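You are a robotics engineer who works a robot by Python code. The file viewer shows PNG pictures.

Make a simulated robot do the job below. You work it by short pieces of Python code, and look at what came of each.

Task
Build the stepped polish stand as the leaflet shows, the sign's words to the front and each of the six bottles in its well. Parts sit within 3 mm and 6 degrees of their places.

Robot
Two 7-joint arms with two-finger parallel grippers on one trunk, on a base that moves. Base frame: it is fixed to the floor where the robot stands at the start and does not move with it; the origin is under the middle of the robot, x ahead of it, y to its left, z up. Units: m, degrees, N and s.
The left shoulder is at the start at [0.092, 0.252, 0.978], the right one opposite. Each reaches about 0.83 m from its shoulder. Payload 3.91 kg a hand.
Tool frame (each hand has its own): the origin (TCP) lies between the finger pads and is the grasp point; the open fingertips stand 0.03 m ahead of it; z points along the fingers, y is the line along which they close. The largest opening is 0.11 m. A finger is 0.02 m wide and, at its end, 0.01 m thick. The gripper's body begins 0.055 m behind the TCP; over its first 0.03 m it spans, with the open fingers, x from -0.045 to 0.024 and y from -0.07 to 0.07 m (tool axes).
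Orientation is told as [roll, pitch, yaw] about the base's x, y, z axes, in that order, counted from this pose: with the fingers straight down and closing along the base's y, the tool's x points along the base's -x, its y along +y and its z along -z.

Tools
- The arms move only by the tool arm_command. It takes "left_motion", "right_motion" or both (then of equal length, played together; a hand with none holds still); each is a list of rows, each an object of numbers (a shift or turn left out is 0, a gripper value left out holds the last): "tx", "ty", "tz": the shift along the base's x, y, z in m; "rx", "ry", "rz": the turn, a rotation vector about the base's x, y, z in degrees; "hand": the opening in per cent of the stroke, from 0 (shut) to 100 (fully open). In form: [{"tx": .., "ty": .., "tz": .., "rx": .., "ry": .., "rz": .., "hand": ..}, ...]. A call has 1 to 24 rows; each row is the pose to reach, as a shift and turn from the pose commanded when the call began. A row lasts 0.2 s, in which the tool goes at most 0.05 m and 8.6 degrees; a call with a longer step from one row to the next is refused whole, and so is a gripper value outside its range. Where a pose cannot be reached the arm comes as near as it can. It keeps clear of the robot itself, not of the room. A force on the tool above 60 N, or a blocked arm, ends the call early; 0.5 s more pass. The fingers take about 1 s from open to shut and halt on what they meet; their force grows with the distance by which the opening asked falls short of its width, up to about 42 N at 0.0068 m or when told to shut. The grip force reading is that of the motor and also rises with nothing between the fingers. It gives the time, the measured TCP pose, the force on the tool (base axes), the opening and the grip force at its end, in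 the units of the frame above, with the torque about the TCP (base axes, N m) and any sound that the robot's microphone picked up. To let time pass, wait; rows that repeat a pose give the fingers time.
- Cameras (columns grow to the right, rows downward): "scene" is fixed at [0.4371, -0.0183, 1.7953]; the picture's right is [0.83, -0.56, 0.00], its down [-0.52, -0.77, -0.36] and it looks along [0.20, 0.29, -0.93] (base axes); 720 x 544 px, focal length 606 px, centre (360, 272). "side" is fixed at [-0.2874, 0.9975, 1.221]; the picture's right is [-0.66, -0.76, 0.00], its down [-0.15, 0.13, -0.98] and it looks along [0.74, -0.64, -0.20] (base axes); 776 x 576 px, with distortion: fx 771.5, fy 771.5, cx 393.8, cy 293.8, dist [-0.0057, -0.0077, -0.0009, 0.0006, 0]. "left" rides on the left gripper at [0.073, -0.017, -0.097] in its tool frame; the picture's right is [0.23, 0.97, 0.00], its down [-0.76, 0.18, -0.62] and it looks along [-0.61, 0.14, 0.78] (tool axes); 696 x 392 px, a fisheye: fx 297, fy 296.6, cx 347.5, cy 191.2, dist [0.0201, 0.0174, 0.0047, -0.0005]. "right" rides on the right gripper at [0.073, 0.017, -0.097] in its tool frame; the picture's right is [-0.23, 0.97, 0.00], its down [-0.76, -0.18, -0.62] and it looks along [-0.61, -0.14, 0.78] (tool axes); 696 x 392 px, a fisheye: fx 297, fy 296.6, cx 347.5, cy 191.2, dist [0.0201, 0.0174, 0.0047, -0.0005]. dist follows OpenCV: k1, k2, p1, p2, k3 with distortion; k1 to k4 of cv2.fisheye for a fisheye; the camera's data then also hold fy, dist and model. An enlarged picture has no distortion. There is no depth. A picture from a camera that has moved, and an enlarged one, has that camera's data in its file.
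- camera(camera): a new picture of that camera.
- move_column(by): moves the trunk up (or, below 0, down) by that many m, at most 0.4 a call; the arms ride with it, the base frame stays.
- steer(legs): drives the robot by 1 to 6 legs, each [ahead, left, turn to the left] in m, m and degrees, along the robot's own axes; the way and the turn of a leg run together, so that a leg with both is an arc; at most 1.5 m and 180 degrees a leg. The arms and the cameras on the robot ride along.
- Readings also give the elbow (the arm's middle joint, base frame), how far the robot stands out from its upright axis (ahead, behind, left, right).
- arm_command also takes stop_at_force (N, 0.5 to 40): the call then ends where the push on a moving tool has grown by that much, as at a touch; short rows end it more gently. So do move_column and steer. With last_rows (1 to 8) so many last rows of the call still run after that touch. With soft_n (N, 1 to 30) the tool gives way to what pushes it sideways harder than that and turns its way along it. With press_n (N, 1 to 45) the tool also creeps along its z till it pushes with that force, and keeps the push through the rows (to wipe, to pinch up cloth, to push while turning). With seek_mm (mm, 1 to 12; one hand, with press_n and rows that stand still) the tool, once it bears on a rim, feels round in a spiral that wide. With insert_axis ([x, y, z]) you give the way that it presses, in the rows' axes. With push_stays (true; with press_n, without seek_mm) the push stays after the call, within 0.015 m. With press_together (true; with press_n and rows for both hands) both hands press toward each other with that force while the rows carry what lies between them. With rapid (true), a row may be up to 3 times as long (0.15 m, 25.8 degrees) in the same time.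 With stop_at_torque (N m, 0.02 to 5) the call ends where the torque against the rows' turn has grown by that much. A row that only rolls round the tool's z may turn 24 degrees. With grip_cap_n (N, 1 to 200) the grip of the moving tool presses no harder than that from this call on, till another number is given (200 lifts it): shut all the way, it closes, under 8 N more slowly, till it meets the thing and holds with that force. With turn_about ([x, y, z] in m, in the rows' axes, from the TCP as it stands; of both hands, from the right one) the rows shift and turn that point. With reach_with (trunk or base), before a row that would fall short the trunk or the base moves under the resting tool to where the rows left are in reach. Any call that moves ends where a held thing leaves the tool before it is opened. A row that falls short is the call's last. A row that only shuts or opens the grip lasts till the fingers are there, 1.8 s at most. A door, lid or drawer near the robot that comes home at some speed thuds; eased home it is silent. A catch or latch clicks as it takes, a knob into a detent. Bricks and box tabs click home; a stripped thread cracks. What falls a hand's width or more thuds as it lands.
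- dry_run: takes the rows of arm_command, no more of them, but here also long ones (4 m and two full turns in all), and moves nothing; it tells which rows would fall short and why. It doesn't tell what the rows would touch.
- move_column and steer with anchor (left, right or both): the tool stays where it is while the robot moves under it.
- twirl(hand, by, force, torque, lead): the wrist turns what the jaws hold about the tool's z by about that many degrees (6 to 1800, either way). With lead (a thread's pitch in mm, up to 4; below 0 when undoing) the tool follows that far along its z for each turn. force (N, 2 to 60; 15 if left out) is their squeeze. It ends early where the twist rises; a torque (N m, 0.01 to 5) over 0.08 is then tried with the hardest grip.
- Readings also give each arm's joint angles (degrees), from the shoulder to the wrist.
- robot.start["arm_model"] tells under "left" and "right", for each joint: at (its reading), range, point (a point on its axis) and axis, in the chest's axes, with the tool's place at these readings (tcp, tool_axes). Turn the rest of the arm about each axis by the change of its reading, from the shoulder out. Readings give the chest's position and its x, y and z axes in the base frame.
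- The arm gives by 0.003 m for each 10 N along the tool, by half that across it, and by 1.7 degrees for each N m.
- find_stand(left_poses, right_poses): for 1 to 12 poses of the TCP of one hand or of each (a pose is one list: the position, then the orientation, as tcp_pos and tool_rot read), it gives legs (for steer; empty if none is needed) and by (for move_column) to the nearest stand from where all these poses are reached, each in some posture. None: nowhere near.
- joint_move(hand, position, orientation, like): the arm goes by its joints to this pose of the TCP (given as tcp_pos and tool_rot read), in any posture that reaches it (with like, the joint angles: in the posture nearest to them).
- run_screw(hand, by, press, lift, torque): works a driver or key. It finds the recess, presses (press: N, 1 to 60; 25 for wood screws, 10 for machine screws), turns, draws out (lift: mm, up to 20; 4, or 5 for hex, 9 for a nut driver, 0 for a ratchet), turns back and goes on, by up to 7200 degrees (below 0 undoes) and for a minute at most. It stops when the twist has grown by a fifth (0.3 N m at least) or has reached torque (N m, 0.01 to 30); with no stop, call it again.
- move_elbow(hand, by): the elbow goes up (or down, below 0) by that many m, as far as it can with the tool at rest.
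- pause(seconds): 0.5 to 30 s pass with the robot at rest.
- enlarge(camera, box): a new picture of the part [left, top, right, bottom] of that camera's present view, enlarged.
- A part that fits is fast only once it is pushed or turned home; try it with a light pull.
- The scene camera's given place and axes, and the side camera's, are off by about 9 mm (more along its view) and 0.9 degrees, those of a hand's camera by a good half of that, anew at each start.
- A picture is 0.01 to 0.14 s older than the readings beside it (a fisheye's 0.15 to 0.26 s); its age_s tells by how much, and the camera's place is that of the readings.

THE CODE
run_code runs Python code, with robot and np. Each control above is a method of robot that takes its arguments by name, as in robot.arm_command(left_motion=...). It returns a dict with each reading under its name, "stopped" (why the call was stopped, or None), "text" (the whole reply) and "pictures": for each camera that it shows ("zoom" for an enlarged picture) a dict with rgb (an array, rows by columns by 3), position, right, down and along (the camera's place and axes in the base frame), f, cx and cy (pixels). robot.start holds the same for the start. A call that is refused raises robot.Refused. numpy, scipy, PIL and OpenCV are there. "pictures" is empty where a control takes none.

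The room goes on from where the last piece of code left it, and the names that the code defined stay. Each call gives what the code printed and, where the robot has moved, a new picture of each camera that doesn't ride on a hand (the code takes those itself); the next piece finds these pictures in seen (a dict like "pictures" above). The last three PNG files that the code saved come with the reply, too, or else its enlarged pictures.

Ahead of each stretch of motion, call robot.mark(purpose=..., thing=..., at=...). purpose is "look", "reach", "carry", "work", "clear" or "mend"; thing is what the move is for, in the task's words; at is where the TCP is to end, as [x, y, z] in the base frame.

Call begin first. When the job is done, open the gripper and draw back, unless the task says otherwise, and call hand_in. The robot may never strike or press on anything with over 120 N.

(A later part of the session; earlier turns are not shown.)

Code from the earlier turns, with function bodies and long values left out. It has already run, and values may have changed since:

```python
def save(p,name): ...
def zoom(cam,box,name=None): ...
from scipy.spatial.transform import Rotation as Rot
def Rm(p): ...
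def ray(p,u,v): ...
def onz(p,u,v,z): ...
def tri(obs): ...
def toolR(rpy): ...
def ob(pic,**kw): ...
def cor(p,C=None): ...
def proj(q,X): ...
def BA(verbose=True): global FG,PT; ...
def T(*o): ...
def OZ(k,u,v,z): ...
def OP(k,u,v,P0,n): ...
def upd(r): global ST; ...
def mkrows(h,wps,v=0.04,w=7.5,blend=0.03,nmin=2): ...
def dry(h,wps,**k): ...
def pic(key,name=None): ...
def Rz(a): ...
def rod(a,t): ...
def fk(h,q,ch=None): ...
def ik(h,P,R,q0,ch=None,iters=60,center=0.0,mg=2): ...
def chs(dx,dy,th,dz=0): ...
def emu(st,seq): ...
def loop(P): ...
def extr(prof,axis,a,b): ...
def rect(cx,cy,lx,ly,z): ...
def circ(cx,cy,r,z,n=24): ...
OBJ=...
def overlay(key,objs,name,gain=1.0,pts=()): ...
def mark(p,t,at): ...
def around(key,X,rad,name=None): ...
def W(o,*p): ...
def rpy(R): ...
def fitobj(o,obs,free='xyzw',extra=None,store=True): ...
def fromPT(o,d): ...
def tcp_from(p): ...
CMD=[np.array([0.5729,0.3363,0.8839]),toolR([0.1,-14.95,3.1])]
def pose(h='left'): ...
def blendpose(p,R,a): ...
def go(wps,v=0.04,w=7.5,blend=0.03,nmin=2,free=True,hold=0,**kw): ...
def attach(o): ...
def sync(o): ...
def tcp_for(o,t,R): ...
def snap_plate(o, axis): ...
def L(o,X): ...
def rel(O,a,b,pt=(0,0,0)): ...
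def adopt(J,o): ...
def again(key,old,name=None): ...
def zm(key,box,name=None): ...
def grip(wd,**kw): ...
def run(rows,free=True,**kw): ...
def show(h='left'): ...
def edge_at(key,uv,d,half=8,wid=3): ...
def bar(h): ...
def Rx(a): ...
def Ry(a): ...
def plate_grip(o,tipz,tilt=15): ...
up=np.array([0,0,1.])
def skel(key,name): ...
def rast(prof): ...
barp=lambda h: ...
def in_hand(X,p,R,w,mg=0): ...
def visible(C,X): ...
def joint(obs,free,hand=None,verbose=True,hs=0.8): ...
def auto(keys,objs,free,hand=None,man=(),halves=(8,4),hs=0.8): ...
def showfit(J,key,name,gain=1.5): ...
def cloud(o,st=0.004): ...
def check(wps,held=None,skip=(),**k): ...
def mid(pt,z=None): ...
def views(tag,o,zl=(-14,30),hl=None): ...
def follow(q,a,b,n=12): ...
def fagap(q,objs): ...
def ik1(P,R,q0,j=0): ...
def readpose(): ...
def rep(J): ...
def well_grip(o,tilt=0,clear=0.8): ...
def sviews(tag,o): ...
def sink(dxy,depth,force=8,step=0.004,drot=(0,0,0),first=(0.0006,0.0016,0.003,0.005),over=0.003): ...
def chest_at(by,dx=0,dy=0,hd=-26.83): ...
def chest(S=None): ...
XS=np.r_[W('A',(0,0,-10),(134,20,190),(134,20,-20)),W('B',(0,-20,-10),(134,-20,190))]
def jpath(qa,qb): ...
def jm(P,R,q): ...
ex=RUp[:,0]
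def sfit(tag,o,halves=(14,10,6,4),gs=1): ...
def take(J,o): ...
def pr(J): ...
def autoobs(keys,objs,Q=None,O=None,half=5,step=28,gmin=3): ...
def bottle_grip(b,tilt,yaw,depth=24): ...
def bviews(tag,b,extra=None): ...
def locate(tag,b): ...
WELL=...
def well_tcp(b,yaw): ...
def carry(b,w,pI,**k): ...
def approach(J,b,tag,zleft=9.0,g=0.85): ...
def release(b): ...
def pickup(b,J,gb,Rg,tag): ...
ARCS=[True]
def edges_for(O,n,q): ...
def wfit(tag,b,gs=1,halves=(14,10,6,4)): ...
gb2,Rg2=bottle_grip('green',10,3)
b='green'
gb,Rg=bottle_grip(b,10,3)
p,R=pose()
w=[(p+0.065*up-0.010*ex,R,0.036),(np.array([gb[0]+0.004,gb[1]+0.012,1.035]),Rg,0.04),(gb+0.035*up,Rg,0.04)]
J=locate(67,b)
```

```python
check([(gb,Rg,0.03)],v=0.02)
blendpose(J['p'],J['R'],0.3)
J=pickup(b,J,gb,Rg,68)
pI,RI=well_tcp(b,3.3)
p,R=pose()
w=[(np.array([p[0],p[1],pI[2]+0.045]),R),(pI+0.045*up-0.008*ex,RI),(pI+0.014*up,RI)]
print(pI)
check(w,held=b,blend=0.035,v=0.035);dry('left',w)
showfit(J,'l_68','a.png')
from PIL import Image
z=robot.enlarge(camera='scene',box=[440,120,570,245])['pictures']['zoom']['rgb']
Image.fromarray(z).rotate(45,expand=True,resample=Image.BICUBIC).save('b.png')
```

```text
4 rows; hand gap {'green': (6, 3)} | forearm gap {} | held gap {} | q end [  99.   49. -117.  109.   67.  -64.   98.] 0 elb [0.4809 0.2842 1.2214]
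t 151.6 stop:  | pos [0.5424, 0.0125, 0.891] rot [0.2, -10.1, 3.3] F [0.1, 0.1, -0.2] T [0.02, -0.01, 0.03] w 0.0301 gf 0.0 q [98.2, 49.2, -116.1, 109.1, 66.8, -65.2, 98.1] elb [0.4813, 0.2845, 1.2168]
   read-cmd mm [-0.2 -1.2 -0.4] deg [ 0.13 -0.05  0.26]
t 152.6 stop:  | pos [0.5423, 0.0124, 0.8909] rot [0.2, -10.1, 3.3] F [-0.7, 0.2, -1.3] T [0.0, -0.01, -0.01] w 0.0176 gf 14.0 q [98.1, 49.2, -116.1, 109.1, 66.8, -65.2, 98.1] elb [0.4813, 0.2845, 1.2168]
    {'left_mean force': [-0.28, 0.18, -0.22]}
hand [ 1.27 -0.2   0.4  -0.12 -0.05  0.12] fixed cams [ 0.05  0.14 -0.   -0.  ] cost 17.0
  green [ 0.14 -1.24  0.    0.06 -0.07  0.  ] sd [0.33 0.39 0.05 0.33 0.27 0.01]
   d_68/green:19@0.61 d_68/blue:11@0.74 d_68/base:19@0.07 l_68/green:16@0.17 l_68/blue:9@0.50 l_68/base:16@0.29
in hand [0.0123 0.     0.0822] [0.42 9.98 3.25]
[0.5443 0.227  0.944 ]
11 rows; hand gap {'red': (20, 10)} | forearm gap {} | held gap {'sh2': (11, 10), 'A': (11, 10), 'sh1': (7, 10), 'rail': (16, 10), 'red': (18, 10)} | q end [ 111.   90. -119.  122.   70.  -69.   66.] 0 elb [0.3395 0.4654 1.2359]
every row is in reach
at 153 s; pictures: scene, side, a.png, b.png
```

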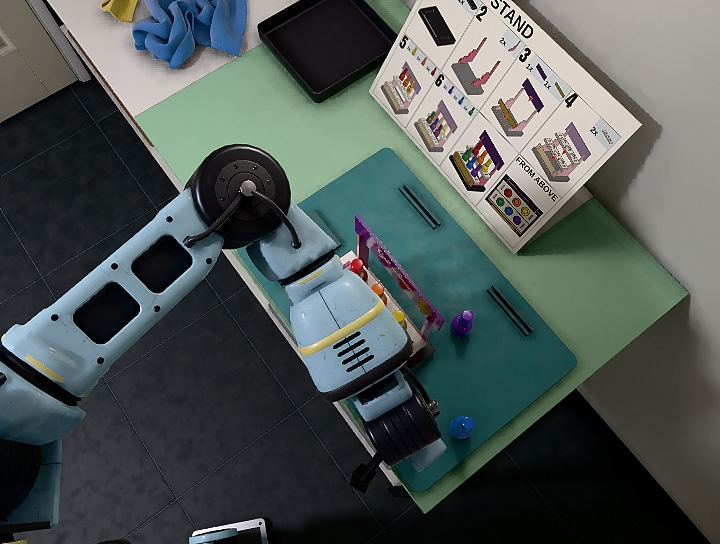

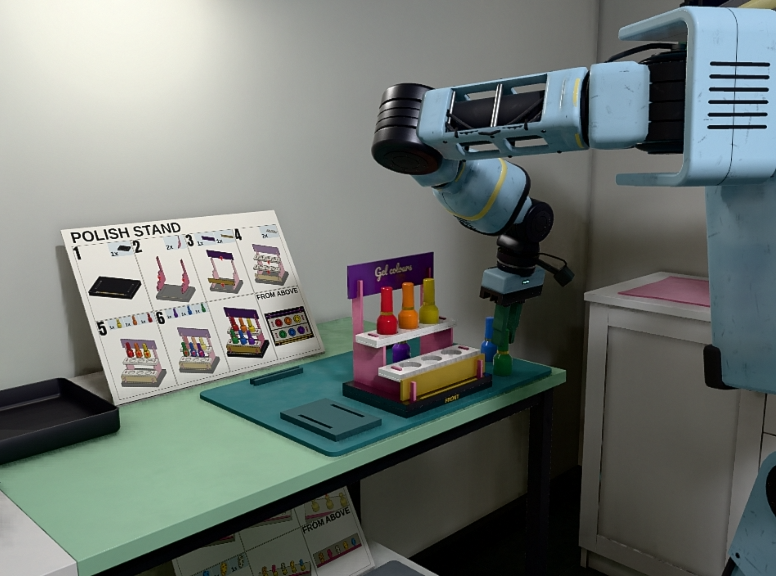

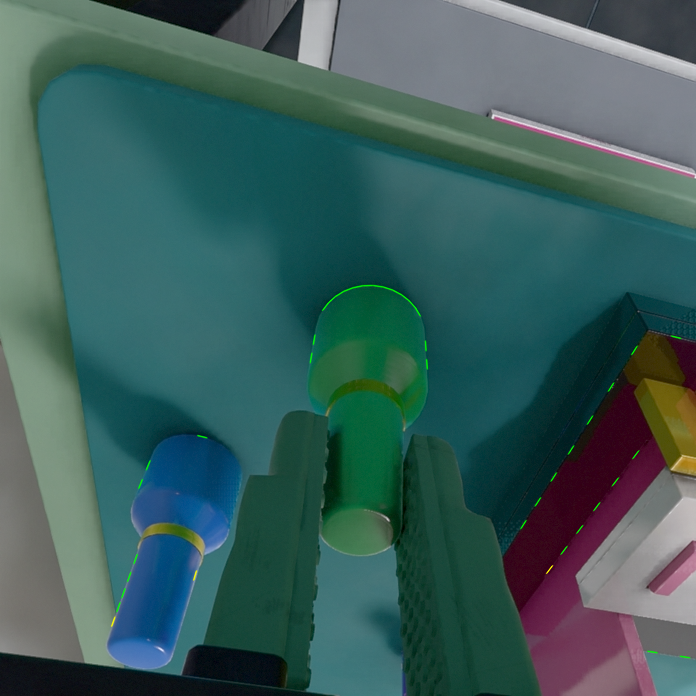

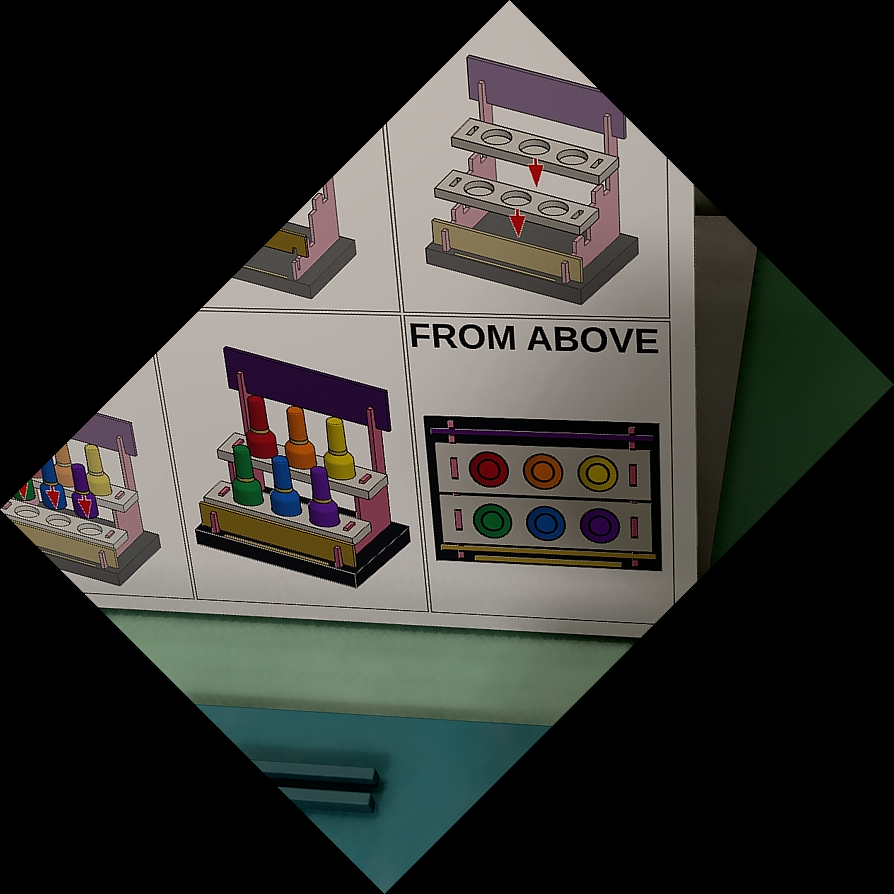

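```python
w=[(np.array([p[0]-0.003,p[1],pI[2]+0.045]),R),(pI+0.045*up-0.012*ex,RI),(pI+0.014*up,RI)]
carry(b,w,pI,blend=0.035,v=0.035)
J=wfit(69,b)
```

```text
t 155.8 stop:  | pos [0.5436, 0.2251, 0.9568] rot [0.2, -10.1, 3.3] F [0.1, 1.6, -1.3] T [0.0, 0.01, 0.0] w 0.0175 gf 14.1 q [106.4, 89.7, -114.4, 122.0, 69.9, -69.7, 67.0] elb [0.3434, 0.4634, 1.2328]
    {'left_mean force': [0.36, 0.2, -0.64]}
   read-cmd mm [-0.6 -2.5 -1.2] deg [ 0.27 -0.01 -0.04]
hand [-0.14  0.85  0.48  0.3  -0.01  0.01] fixed cams [-0.17  0.02 -0.45  0.33] cost 97.3
  green [ 0.06  0.01  0.   -0.01 -0.16 -0.  ] sd [0.25 0.2  0.2  0.17 0.28 0.01]
  sh1 [ 0.   -0.19  0.25  0.04 -0.02  0.3 ] sd [0.11 0.14 0.1  0.06 0.09 0.12]
  sh2 [0.16 0.04 0.08 0.03 0.02 0.03] sd [0.13 0.19 0.12 0.07 0.1  0.12]
   d_69/green:14@0.15 d_69/sh1:75@0.24 d_69/sh2:47@0.50 d_69/A:50@0.46 d_69/B:27@0.55 d_69/base:48@0.20 s_69/sh1:17@0.53 s_69/sh2:28@0.33 s_69/A:1@0.23 s_69/base:12@0.66 l_69/green:4@0.55 l_69/sh1:84@0.49 l_69/sh2:28@0.47 l_69/A:19@0.45 l_69/B:2@0.57 l_69/base:39@0.39
offset to well [-0.24 -0.88 13.  ] tilt [-0.06 -0.39]
at 156 s; pictures: scene, side, a.png, b.png, c.png
```

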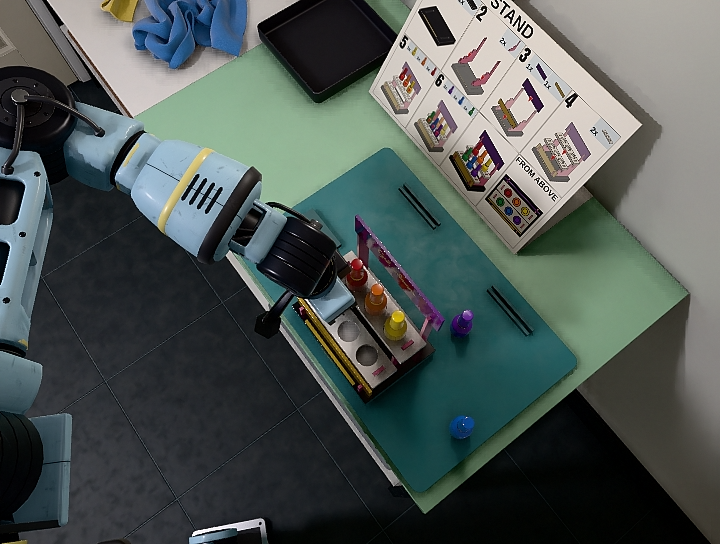

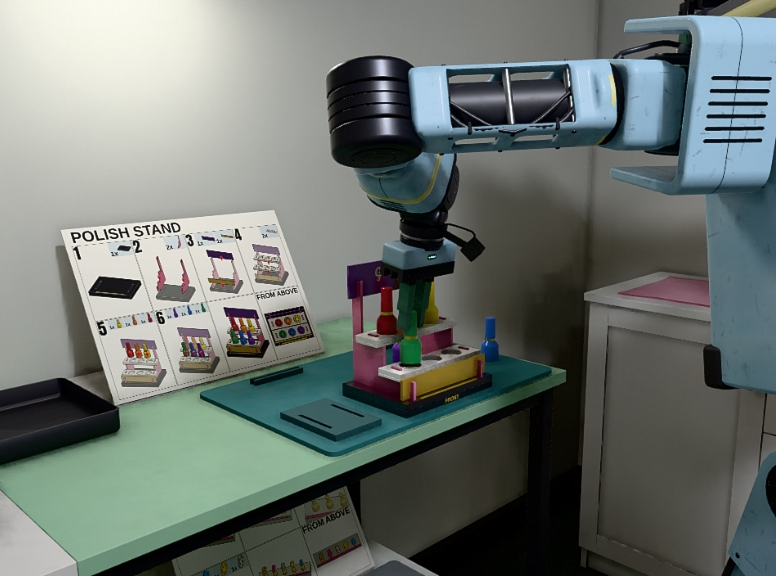

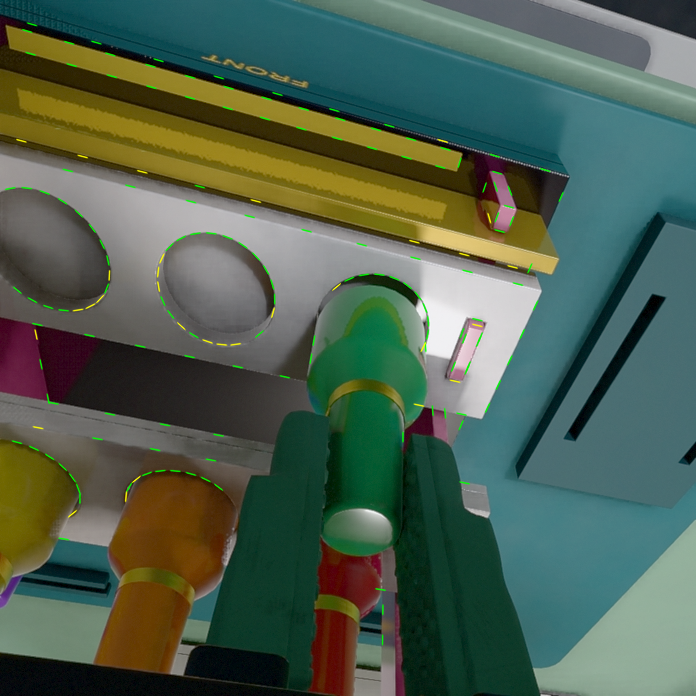

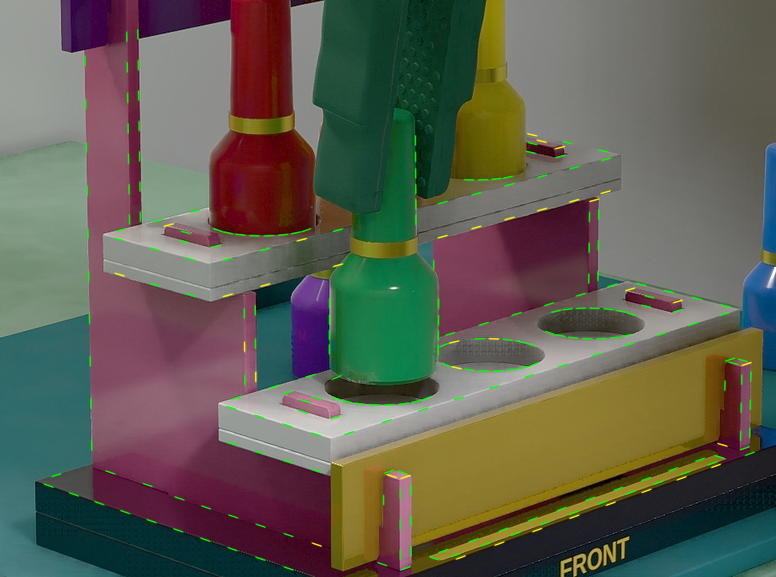

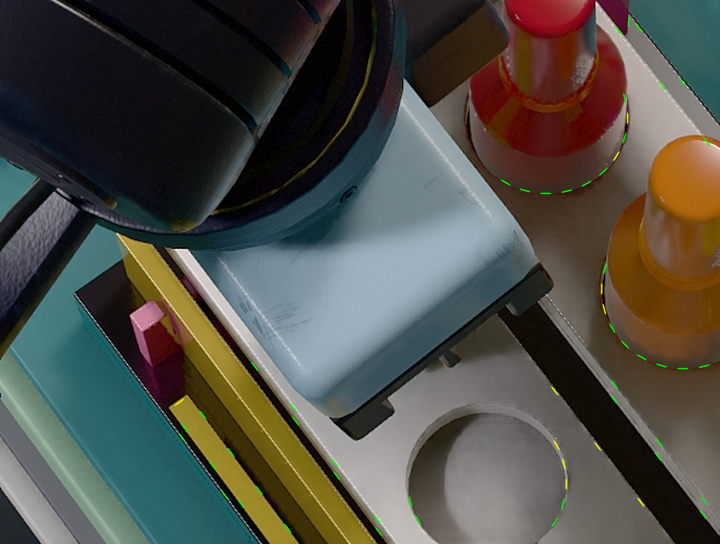

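```python
adopt(J,b);OBJ['sh1']=J['O']['sh1']
r=sink((0.2,0.65),J['off'][2]/1000,force=3,step=0.003,first=(0.002,0.004,0.0055,0.007,0.009),over=0.0025)
again('d_70','d_69')
```

```text
in hand [0.0121 0.     0.0822] [0.43 9.82 3.25]
t 157.5 stop: stopped in row 6 (left hand): the force on the tool changed by as much as was asked; the c | pos [0.5452, 0.2281, 0.951] rot [-0.1, -10.0, 3.3] F [-1.3, -0.4, -0.5] T [-0.05, 0.03, 0.0] w 0.0175 gf 13.7 q [105.5, 89.8, -114.6, 121.4, 69.6, -68.5, 66.6] elb [0.3434, 0.4634, 1.2328]
   read-cmd mm [0.9 1.4 8.7] deg [-0.27  0.04 -0.  ]
sank 6.8 of 13.0
at 158 s; pictures: scene, side, 744_zoom.png
```

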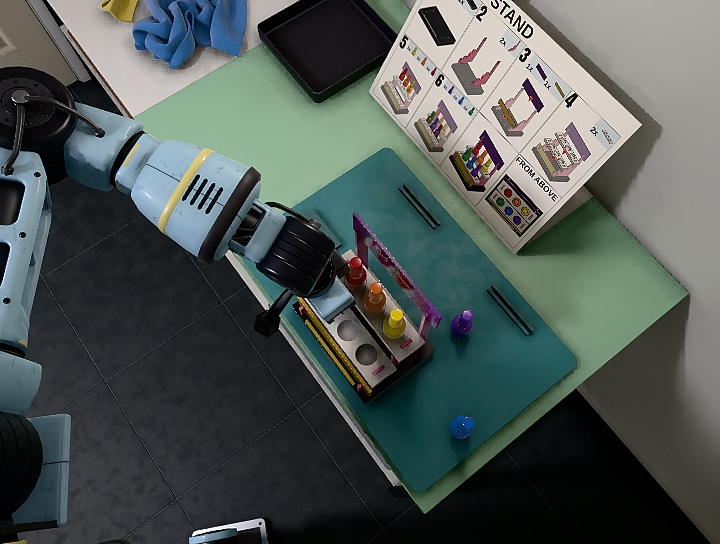

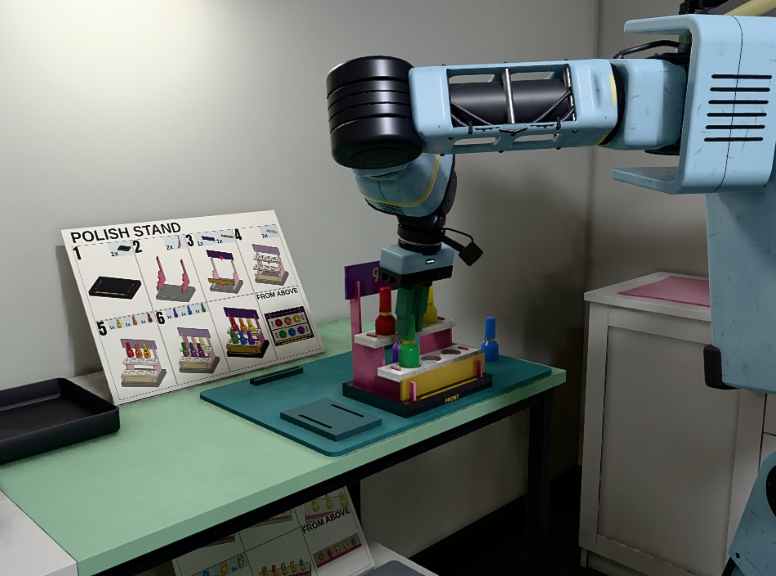

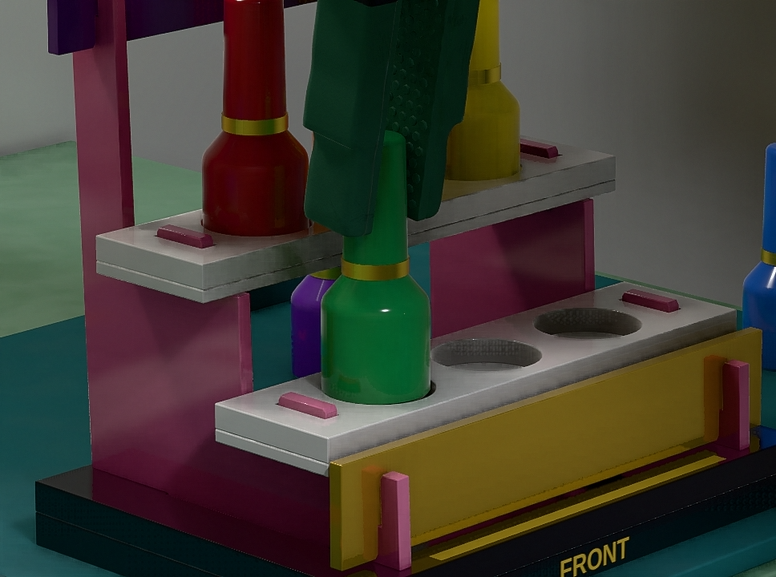

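```python
CMD[0],CMD[1]=readpose()[0],readpose()[1];sync(b)
s,y=WELL[b];ks=bviews(71,b,W(s,(-25,y+30,0),(25,y-30,0)))
around('d_71b',XS,15);around('s_71b',XS,15)
print(OBJ['A'],OBJ['B'],OBJ['sign'])
overlay('d_71b',['A','B','sign','sh1','sh2','base','green'],'a.png',1.6)
overlay('s_71b',['A','B','sign','sh1','sh2','base'],'b.png',1.6)
overlay('l_71',['A','B','sh1','sh2','base','green'],'c.png',1.3)
```

```text
('panel', array([0.5059, 0.2541, 0.8295]), array([[ 0.9984, -0.0568, -0.0007],
       [ 0.0568,  0.9984, -0.0017],
       [ 0.0008,  0.0016,  1.    ]])) ('panel', array([0.5138, 0.101 , 0.8296]), array([[ 0.9986, -0.0532, -0.0002],
       [ 0.0531,  0.9986, -0.004 ],
       [ 0.0004,  0.0039,  1.    ]])) ('sign', array([0.6345, 0.1835, 0.9658]), array([[ 0.9986, -0.0533,  0.0032],
       [ 0.0533,  0.9986, -0.0009],
       [-0.0032,  0.0011,  1.    ]]))
at 158 s; pictures: a.png, b.png, c.png
```

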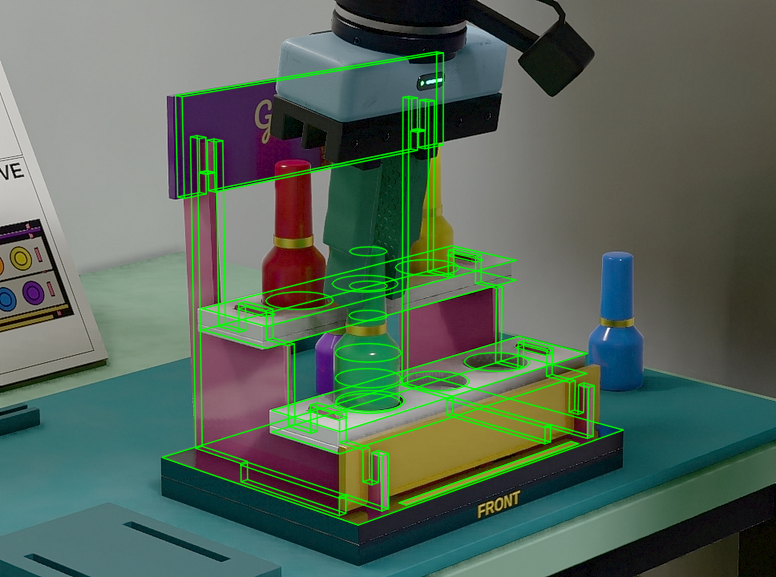

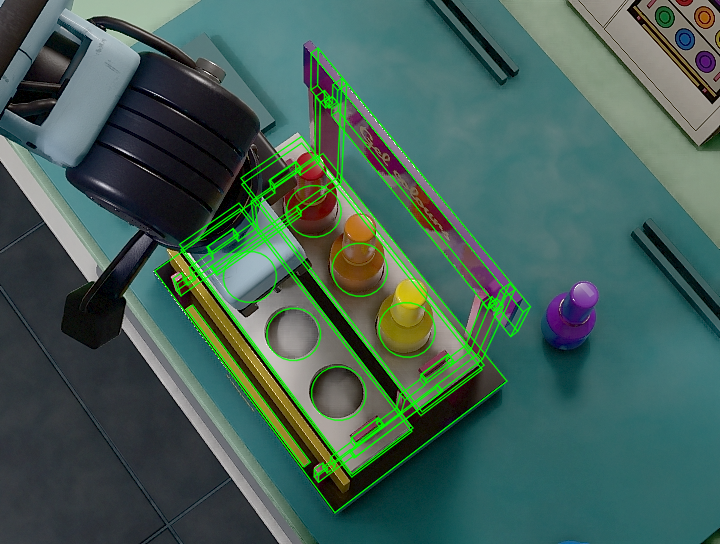

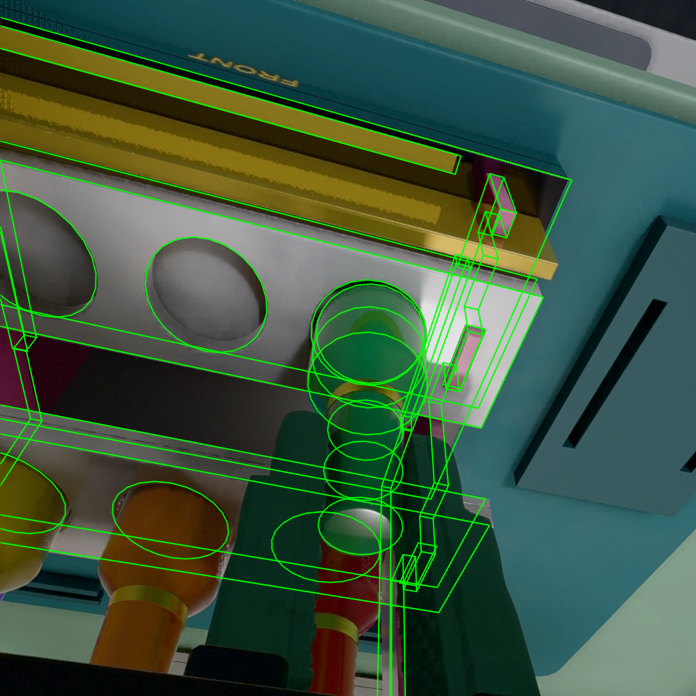

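```python
import copy
PLUMB={n:copy.deepcopy(OBJ[n]) for n in ['A','B','sign','sh1','sh2','rail','red','orange','yellow']}
ey=np.cross(up,ex)
def rack(a):
    for n in PLUMB:
        k,t,R=PLUMB[n]
        if n in 'AB': OBJ[n]=(k,t.copy(),Rot.from_rotvec(-np.radians(a)*ex).as_matrix()@R)
        else: OBJ[n]=(k,t+ey*(t[2]+0.005-0.8295)*np.tan(np.radians(a)),R.copy())
def rackfit(ks,held=None,halves=(8,5,3)):
    free={'A':(.1,.3,.1,1.5,.05,.1),'B':(.1,.3,.1,1.5,.05,.1),'sign':(.5,3,.3,.2,.3,.2),'sh1':(.5,2,.3,.1,.1,.2),'sh2':(.5,2,.3,.1,.1,.2)}
    objs=['sh1','sh2','A','B','base','sign']
    if held: free[held]=(0.3,0.3,0.2,0.3,0.5,.01);objs=[held]+objs
    ARCS[0]=False;J=auto(ks,objs,free,held,halves=halves,hs=1.2);ARCS[0]=True
    for n in ('sh1','sh2','sign'): print(n,'shift from plumb state',np.round(Rz(-3.35)@(J['O'][n][1]-PLUMB[n][1])*1000,2))
    if held:
        s,y=WELL[held];o,a=rel(J['O'],held,s);J['off']=o-[0,y,3.5];print('offset to well',J['off'],'to plumb well',np.round(Rz(-3.35)@(J['O'][held][1]-PLUMB[s][1]-PLUMB[s][2]@[0,y/1000,.0035])*1000,2))
    return J
rack(2.3)
J=rackfit(ks+['d_71b','s_71b'],b)
rep(J)
showfit(J,'d_71','a.png');showfit(J,'s_71b','b.png');showfit(J,'l_71','c.png')
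```

```text
hand [-0.04  0.96  0.07  0.07  0.04  0.01] fixed cams [-0.24  0.07 -0.59  0.01] cost 102.6
  A [-0.01 -0.03  0.02  0.34 -0.02 -0.01] sd [0.09 0.17 0.09 0.12 0.05 0.08]
  B [ 0.03  0.12 -0.01  0.24 -0.01  0.02] sd [0.1  0.23 0.09 0.21 0.05 0.1 ]
  sign [ 0.12 -0.04  0.19  0.04 -0.01  0.11] sd [0.21 0.34 0.24 0.17 0.23 0.14]
  sh1 [ 0.01 -0.18  0.17  0.02 -0.01  0.11] sd [0.1  0.17 0.09 0.05 0.09 0.1 ]
  sh2 [ 0.11 -0.54  0.13  0.02  0.01  0.07] sd [0.12 0.19 0.11 0.06 0.1  0.12]
  green [-0.08 -0.12  0.   -0.09 -0.12 -0.  ] sd [0.26 0.23 0.2  0.24 0.33 0.01]
   d_71/green:14@0.35 d_71/sh1:75@0.25 d_71/sh2:46@0.58 d_71/A:52@0.40 d_71/B:24@0.24 d_71/base:40@0.21 d_71/sign:8@0.06 s_71/sh1:18@0.50 s_71/sh2:27@0.45 s_71/A:1@0.03 s_71/base:13@0.37 l_71/green:5@0.40 l_71/sh1:81@0.53 l_71/sh2:22@0.34 l_71/A:17@0.45 l_71/B:2@0.29 l_71/base:38@0.37 d_71b/green:7@0.29 d_71b/sh1:26@0.13 d_71b/sh2:25@0.46 d_71b/A:33@0.29 d_71b/B:13@0.24 d_71b/base:34@0.24 d_71b/sign:16@0.24 s_71b/sh1:28@0.76 s_71b/sh2:19@0.44 s_71b/A:7@0.37 s_71b/B:14@0.47 s_71b/base:37@0.29 s_71b/sign:35@0.10
sh1 shift from plumb state [0.01 1.16 0.17]
sh2 shift from plumb state [0.12 2.47 0.13]
sign shift from plumb state [0.15 5.64 0.19]
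offset to well [0.91 0.45 6.1 ] to plumb well [0.82 1.6  6.3 ]
A (array([124.8 ,   0.47, 136.66]), array([ 1.96,  0.23, -0.08])) (array([ 57.67,  81.83, 147.45]), array([-1.86, -0.05, -0.05]))
B (array([125.26,   0.14, 136.28]), array([1.93, 0.2 , 0.1 ])) (array([ 56.85, -71.84, 147.56]), array([-1.83, -0.03, -0.23]))
sign (array([ 58.1 ,   4.97, 137.17]), array([ 0.1 ,  0.17, -0.14]))
at 158 s; pictures: a.png, b.png, c.png
```

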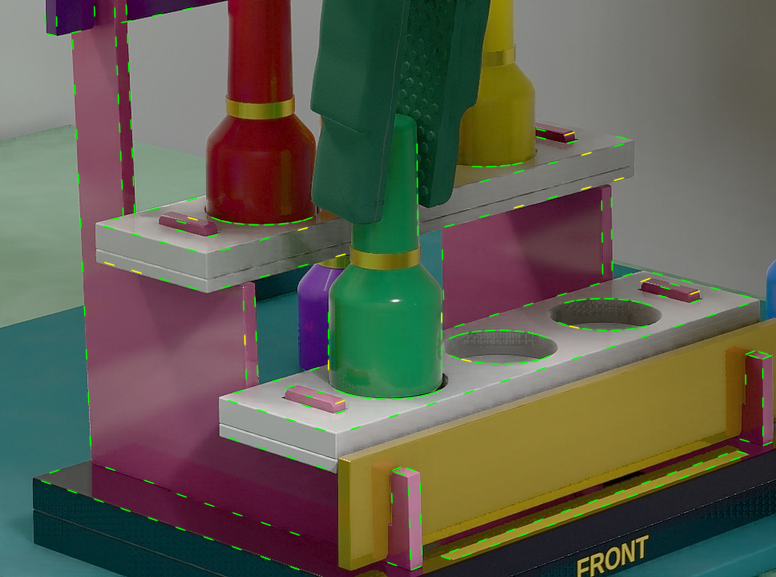

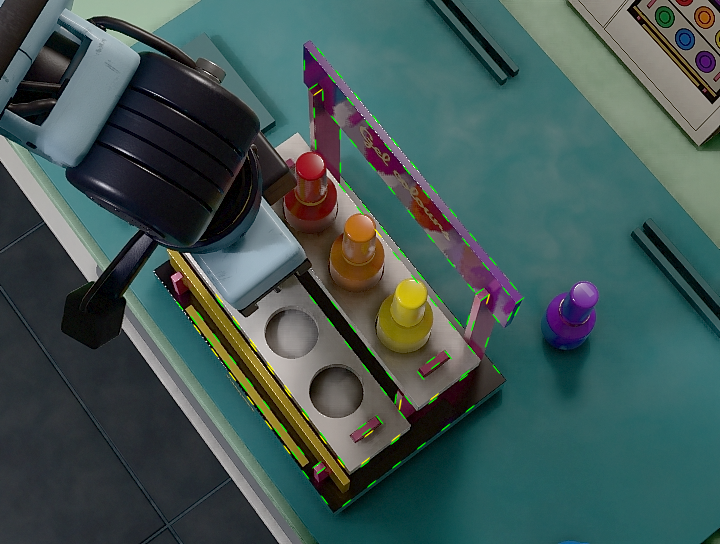

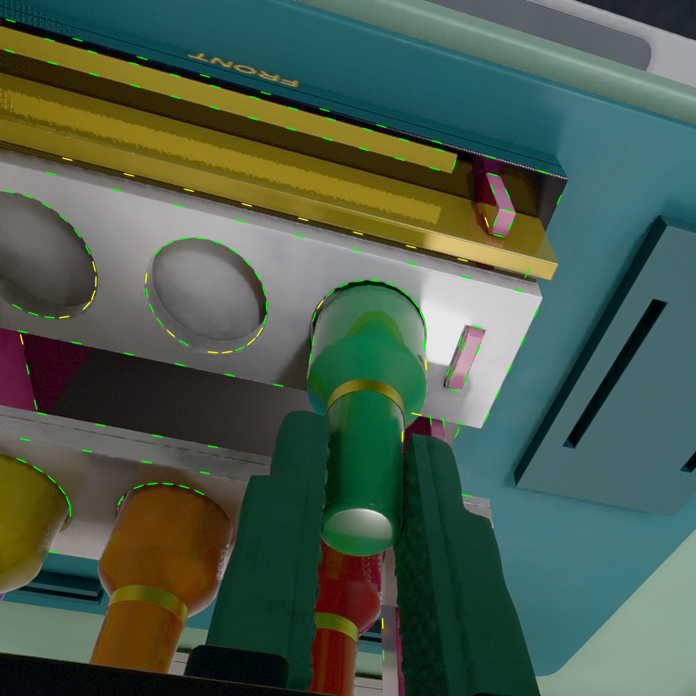

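```python
adopt(J,b)
mark('mend','green bottle',pI)
d=Rz(3.35)@[-0.0006,-0.0012,0]
rw=dict(tx=d[0],ty=d[1],tz=-0.0015)
run([dict(tx=d[0]*.6,ty=d[1]*.6,tz=-0.0003),dict(tx=d[0],ty=d[1],tz=-0.0008),rw,rw,rw],free=False,stop_at_force=5)
CMD[0]=0.5*(CMD[0]+readpose()[0]);sync(b)
for k in ('d_71','s_71b','l_71','d_71b'): again(k.replace('71','72'),k)
rack(0)
overlay('d_72b',['A','B','sign','sh1','sh2','base'],'a.png',1.6)
overlay('s_72b',['A','B','sign','sh1','sh2','base'],'b.png',1.6)
overlay('d_72',[],'c.png',1.3)
```

```text
in hand [ 0.012  -0.0002  0.0822] [0.52 9.7  3.24]
t 158.7 stop:  | pos [0.5429, 0.2271, 0.9484] rot [0.0, -10.1, 3.3] F [-0.7, 0.2, -0.7] T [0.02, 0.01, 0.0] w 0.0175 gf 14.1 q [105.2, 89.4, -114.8, 121.7, 69.0, -68.3, 67.4] elb [0.3424, 0.4628, 1.2341]
    {'left_mean force': [0.18, -0.07, -0.8]}
   read-cmd mm [-1.7 -0.8 -0.7] deg [ 0.04 -0.16 -0.04]
at 159 s; pictures: scene, side, a.png, b.png, c.png
```

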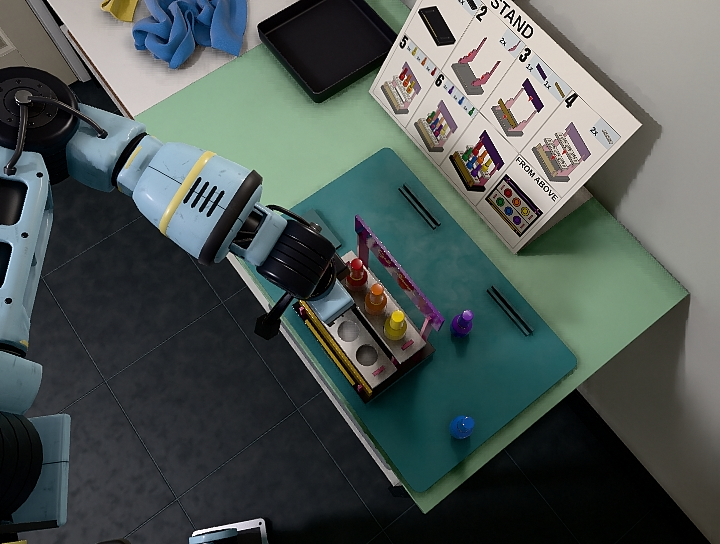

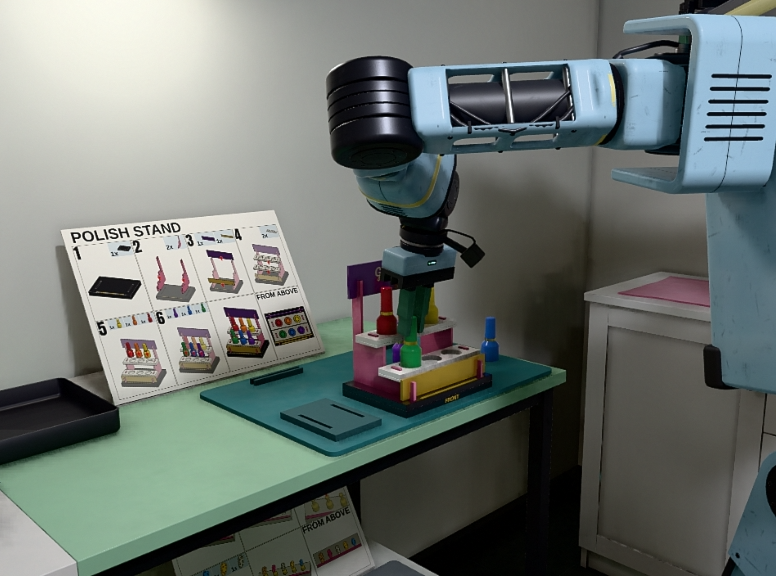

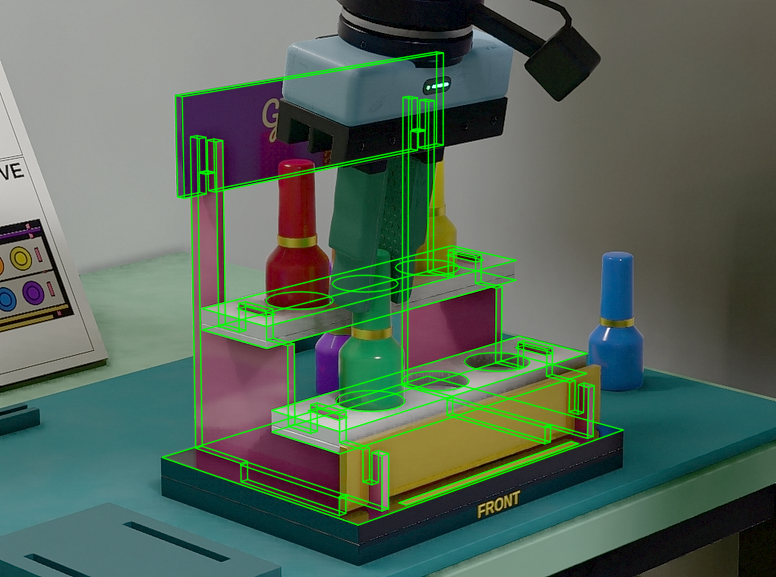

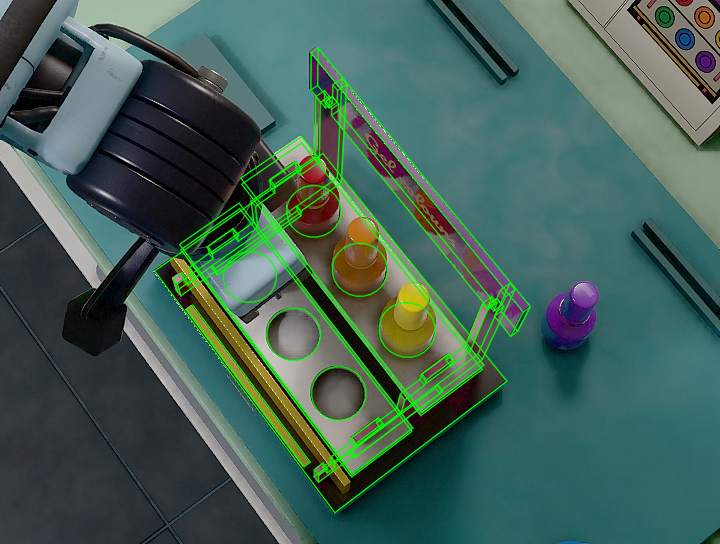

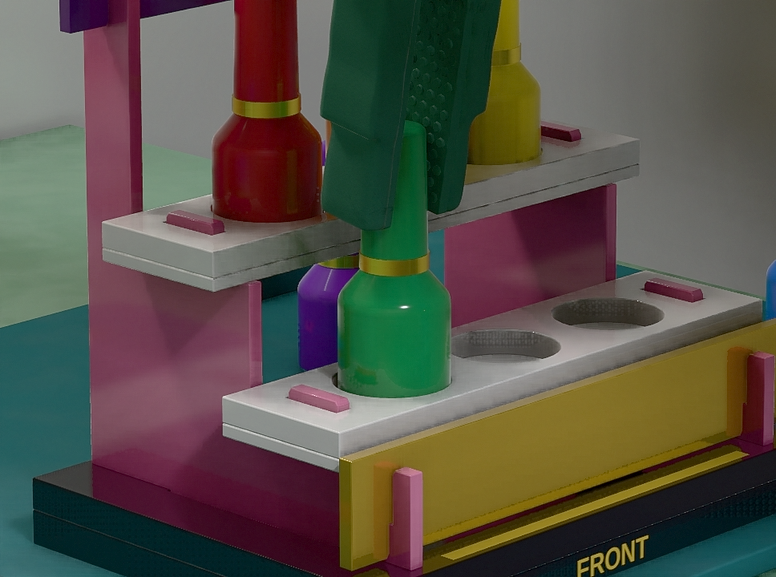

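```python
J=rackfit(['d_72','s_72b','l_72','d_72b'],b);rep(J)
adopt(J,b)
mark('carry','green bottle',pI)
o=J['off']
assert abs(o[0])<1.6 and abs(o[1])<1.2 and 2<o[2]<6
r=sink((-0.3*o[0],-0.3*o[1]),o[2]/1000,force=3,step=0.003,first=(0.001,0.0025),over=0.0015)
again('d_73','d_72')
```

```text
hand [ 0.2  -0.69 -0.09  0.09 -0.13 -0.06] fixed cams [-0.22  0.07 -0.5   0.05] cost 88.6
  A [-0.02  0.05  0.01  0.08 -0.02 -0.01] sd [0.09 0.18 0.09 0.12 0.06 0.08]
  B [ 0.04  0.12 -0.01  0.01 -0.    0.01] sd [0.11 0.24 0.09 0.21 0.05 0.09]
  sign [ 0.05  0.48  0.12  0.04 -0.03  0.1 ] sd [0.23 0.35 0.24 0.17 0.23 0.14]
  sh1 [-0.05  0.08  0.07  0.02 -0.01  0.11] sd [0.14 0.19 0.1  0.05 0.09 0.11]
  sh2 [ 0.15  0.19  0.07  0.01 -0.    0.  ] sd [0.23 0.28 0.13 0.06 0.1  0.15]
  green [-0.15 -0.06  0.   -0.01 -0.12 -0.  ] sd [0.3  0.22 0.2  0.23 0.34 0.01]
   d_72/green:14@0.39 d_72/sh1:75@0.29 d_72/sh2:45@0.49 d_72/A:51@0.47 d_72/B:21@0.22 d_72/base:40@0.16 d_72/sign:7@0.19 s_72b/sh1:27@0.50 s_72b/sh2:19@0.31 s_72b/A:8@0.37 s_72b/B:13@0.40 s_72b/base:36@0.34 s_72b/sign:35@0.14 l_72/green:4@0.21 l_72/sh1:85@0.48 l_72/sh2:24@0.43 l_72/A:19@0.48 l_72/B:2@0.21 l_72/base:39@0.37 d_72b/green:7@0.67 d_72b/sh1:26@0.15 d_72b/sh2:23@0.42 d_72b/A:33@0.26 d_72b/B:12@0.25 d_72b/base:33@0.27 d_72b/sign:15@0.28
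sh1 shift from plumb state [-0.05  0.08  0.07]
sh2 shift from plumb state [0.15 0.19 0.07]
sign shift from plumb state [0.06 0.48 0.12]
offset to well [-0.18 -0.65  4.25] to plumb well [-0.34 -0.57  4.34]
A (array([124.78,   0.1 , 136.49]), array([-0.08,  0.22, -0.09])) (array([ 57.61,  76.67, 147.55]), array([ 0.18, -0.07, -0.06]))
B (array([125.16,  -0.08, 136.13]), array([-0.14,  0.17,  0.11])) (array([ 56.85, -77.16, 147.64]), array([ 0.24, -0.02, -0.25]))
sign (array([ 58.01,  -0.2 , 137.1 ]), array([ 0.1 ,  0.15, -0.15]))
in hand [ 0.012  -0.0003  0.0822] [0.53 9.58 3.24]
t 160.4 stop:  | pos [0.5427, 0.2266, 0.9453] rot [0.0, -10.2, 3.3] F [0.4, -0.2, 0.6] T [-0.04, -0.02, -0.01] w 0.0175 gf 14.2 q [104.6, 89.3, -115.1, 121.3, 68.5, -67.5, 67.5] elb [0.3425, 0.4664, 1.2349]
    {'left_mean force': [0.55, -0.04, 0.97]}
   read-cmd mm [-0.5 -0.   2.3] deg [-0.09 -0.04 -0.04]
sank 3.4 of 4.25
at 160 s; pictures: scene, side, 768_zoom.png
```

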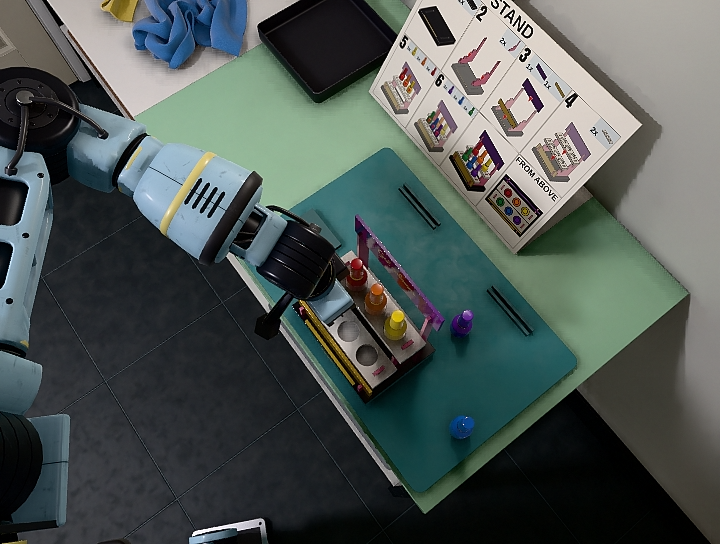

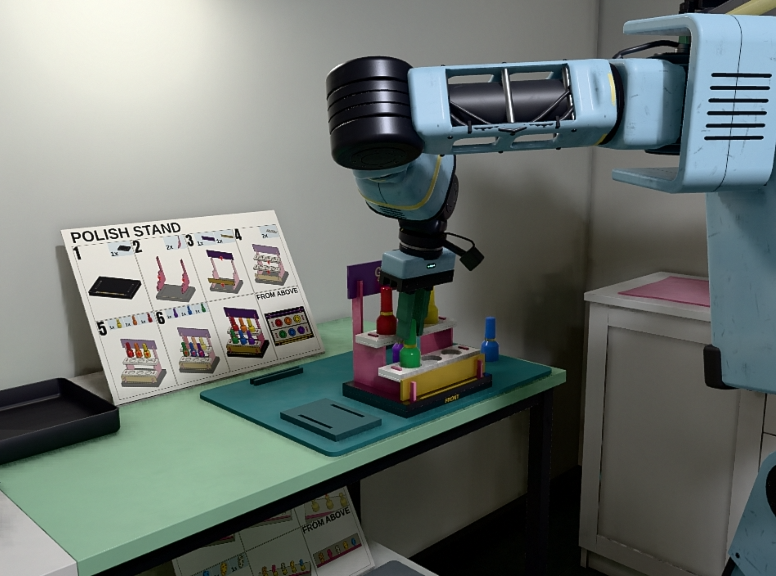

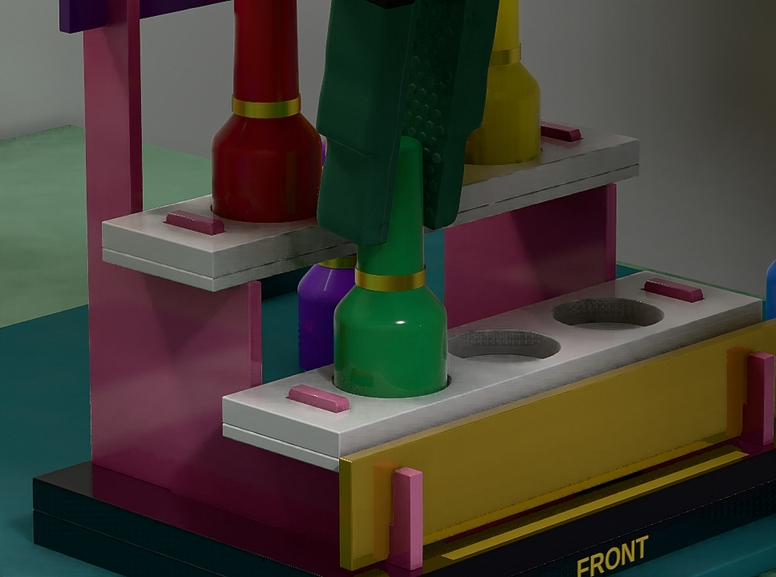

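```python
for n in ('A','B','sign','sh1','sh2'): OBJ[n]=J['O'][n];PLUMB[n]=copy.deepcopy(OBJ[n])
release('green')
b='blue';gb,Rg=bottle_grip(b,10,3)
p,R=pose()
w=[(p+0.07*up-0.008*ex,R,0.036),(np.array([0.555,0.06,1.03]),Rg,0.04),(gb+0.11*up,Rg,0.04),(gb+0.035*up,Rg,0.04)]
check(w,blend=0.035);dry('left',w+[(gb,Rg)])
```

```text
t 161.0 stop:  | pos [0.5429, 0.226, 0.9424] rot [0.0, -10.2, 3.3] F [-0.3, 0.3, -0.4] T [0.03, 0.02, 0.0] w 0.0338 gf 0.0 q [104.5, 89.2, -115.1, 121.4, 68.4, -67.3, 67.8] elb [0.3431, 0.4649, 1.235]
    {'left_mean force': [-0.14, 0.04, 0.45]}
12 rows; hand gap {'sh2': (15, 0), 'green': (10, 0), 'blue': (15, 11)} | forearm gap {} | held gap {} | q end [  98.   42. -109.   92.   76.  -68.   85.] 0 elb [0.4921 0.2401 1.2229]
every row is in reach
at 161 s; pictures: scene, side
```

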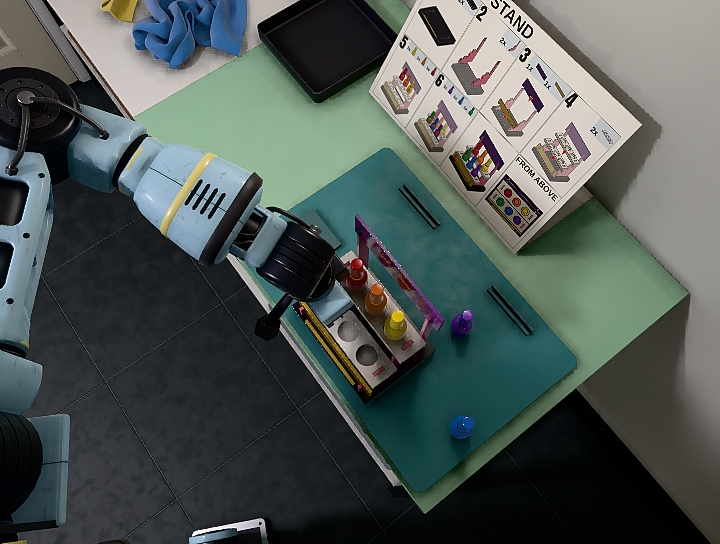

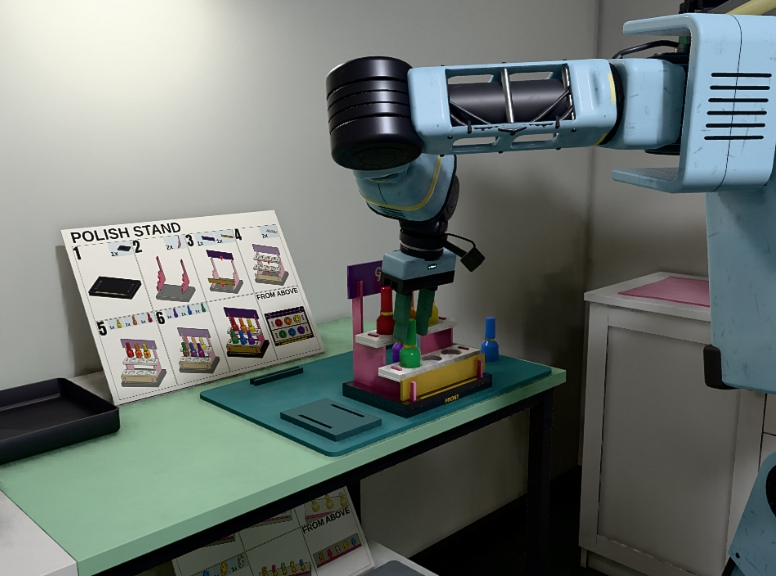

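```python
w=[(p+0.072*up-0.008*ex,R,0.036),(np.array([0.555,0.06,1.015]),Rg,0.04),(gb+0.10*up,Rg,0.04),(gb+0.035*up,Rg,0.04)]
check(w,blend=0.035)
mark('reach','blue bottle',gb)
go(w,hold=2,blend=0.035)
J=locate(74,b)
print(J['O'][b][1]-OBJ[b][1])
showfit(J,'l_74','a.png');showfit(J,'d_74','b.png')
```

```text
12 rows; hand gap {'sh2': (15, 0), 'green': (10, 0), 'blue': (15, 11)} | forearm gap {} | held gap {} | q end [  98.   42. -109.   92.   76.  -68.   85.] 0 elb [0.4921 0.24   1.2232]
t 164.0 stop:  | pos [0.6151, -0.0313, 0.9283] rot [-0.1, -9.7, 2.9] F [0.7, -0.2, -0.1] T [0.02, 0.0, -0.01] w 0.0398 gf 0.0 q [98.2, 42.4, -107.4, 92.3, 76.3, -69.2, 84.3] elb [0.4935, 0.2445, 1.2192]
    {'left_mean force': [0.38, 0.13, -0.25]}
   read-cmd mm [2.2 1.4 1.7] deg [-0.11  0.28 -0.17]
hand [ 1.25  0.41  0.13  0.13 -0.11  0.05] fixed cams [-0.35  0.29  0.    0.  ] cost 17.0
  blue [-0.55  0.08 -0.02  0.   -0.   -0.  ] sd [0.35 0.26 0.06 0.01 0.01 0.01]
   d_74/yellow:5@0.40 d_74/blue:23@0.67 d_74/base:10@0.21 l_74/blue:23@0.15 l_74/purple:9@0.21 l_74/base:5@0.23
hand-readings [ 0.5 -0.1 -0.5]
[-0.0006  0.0001 -0.    ]
at 164 s; pictures: scene, side, a.png, b.png
```

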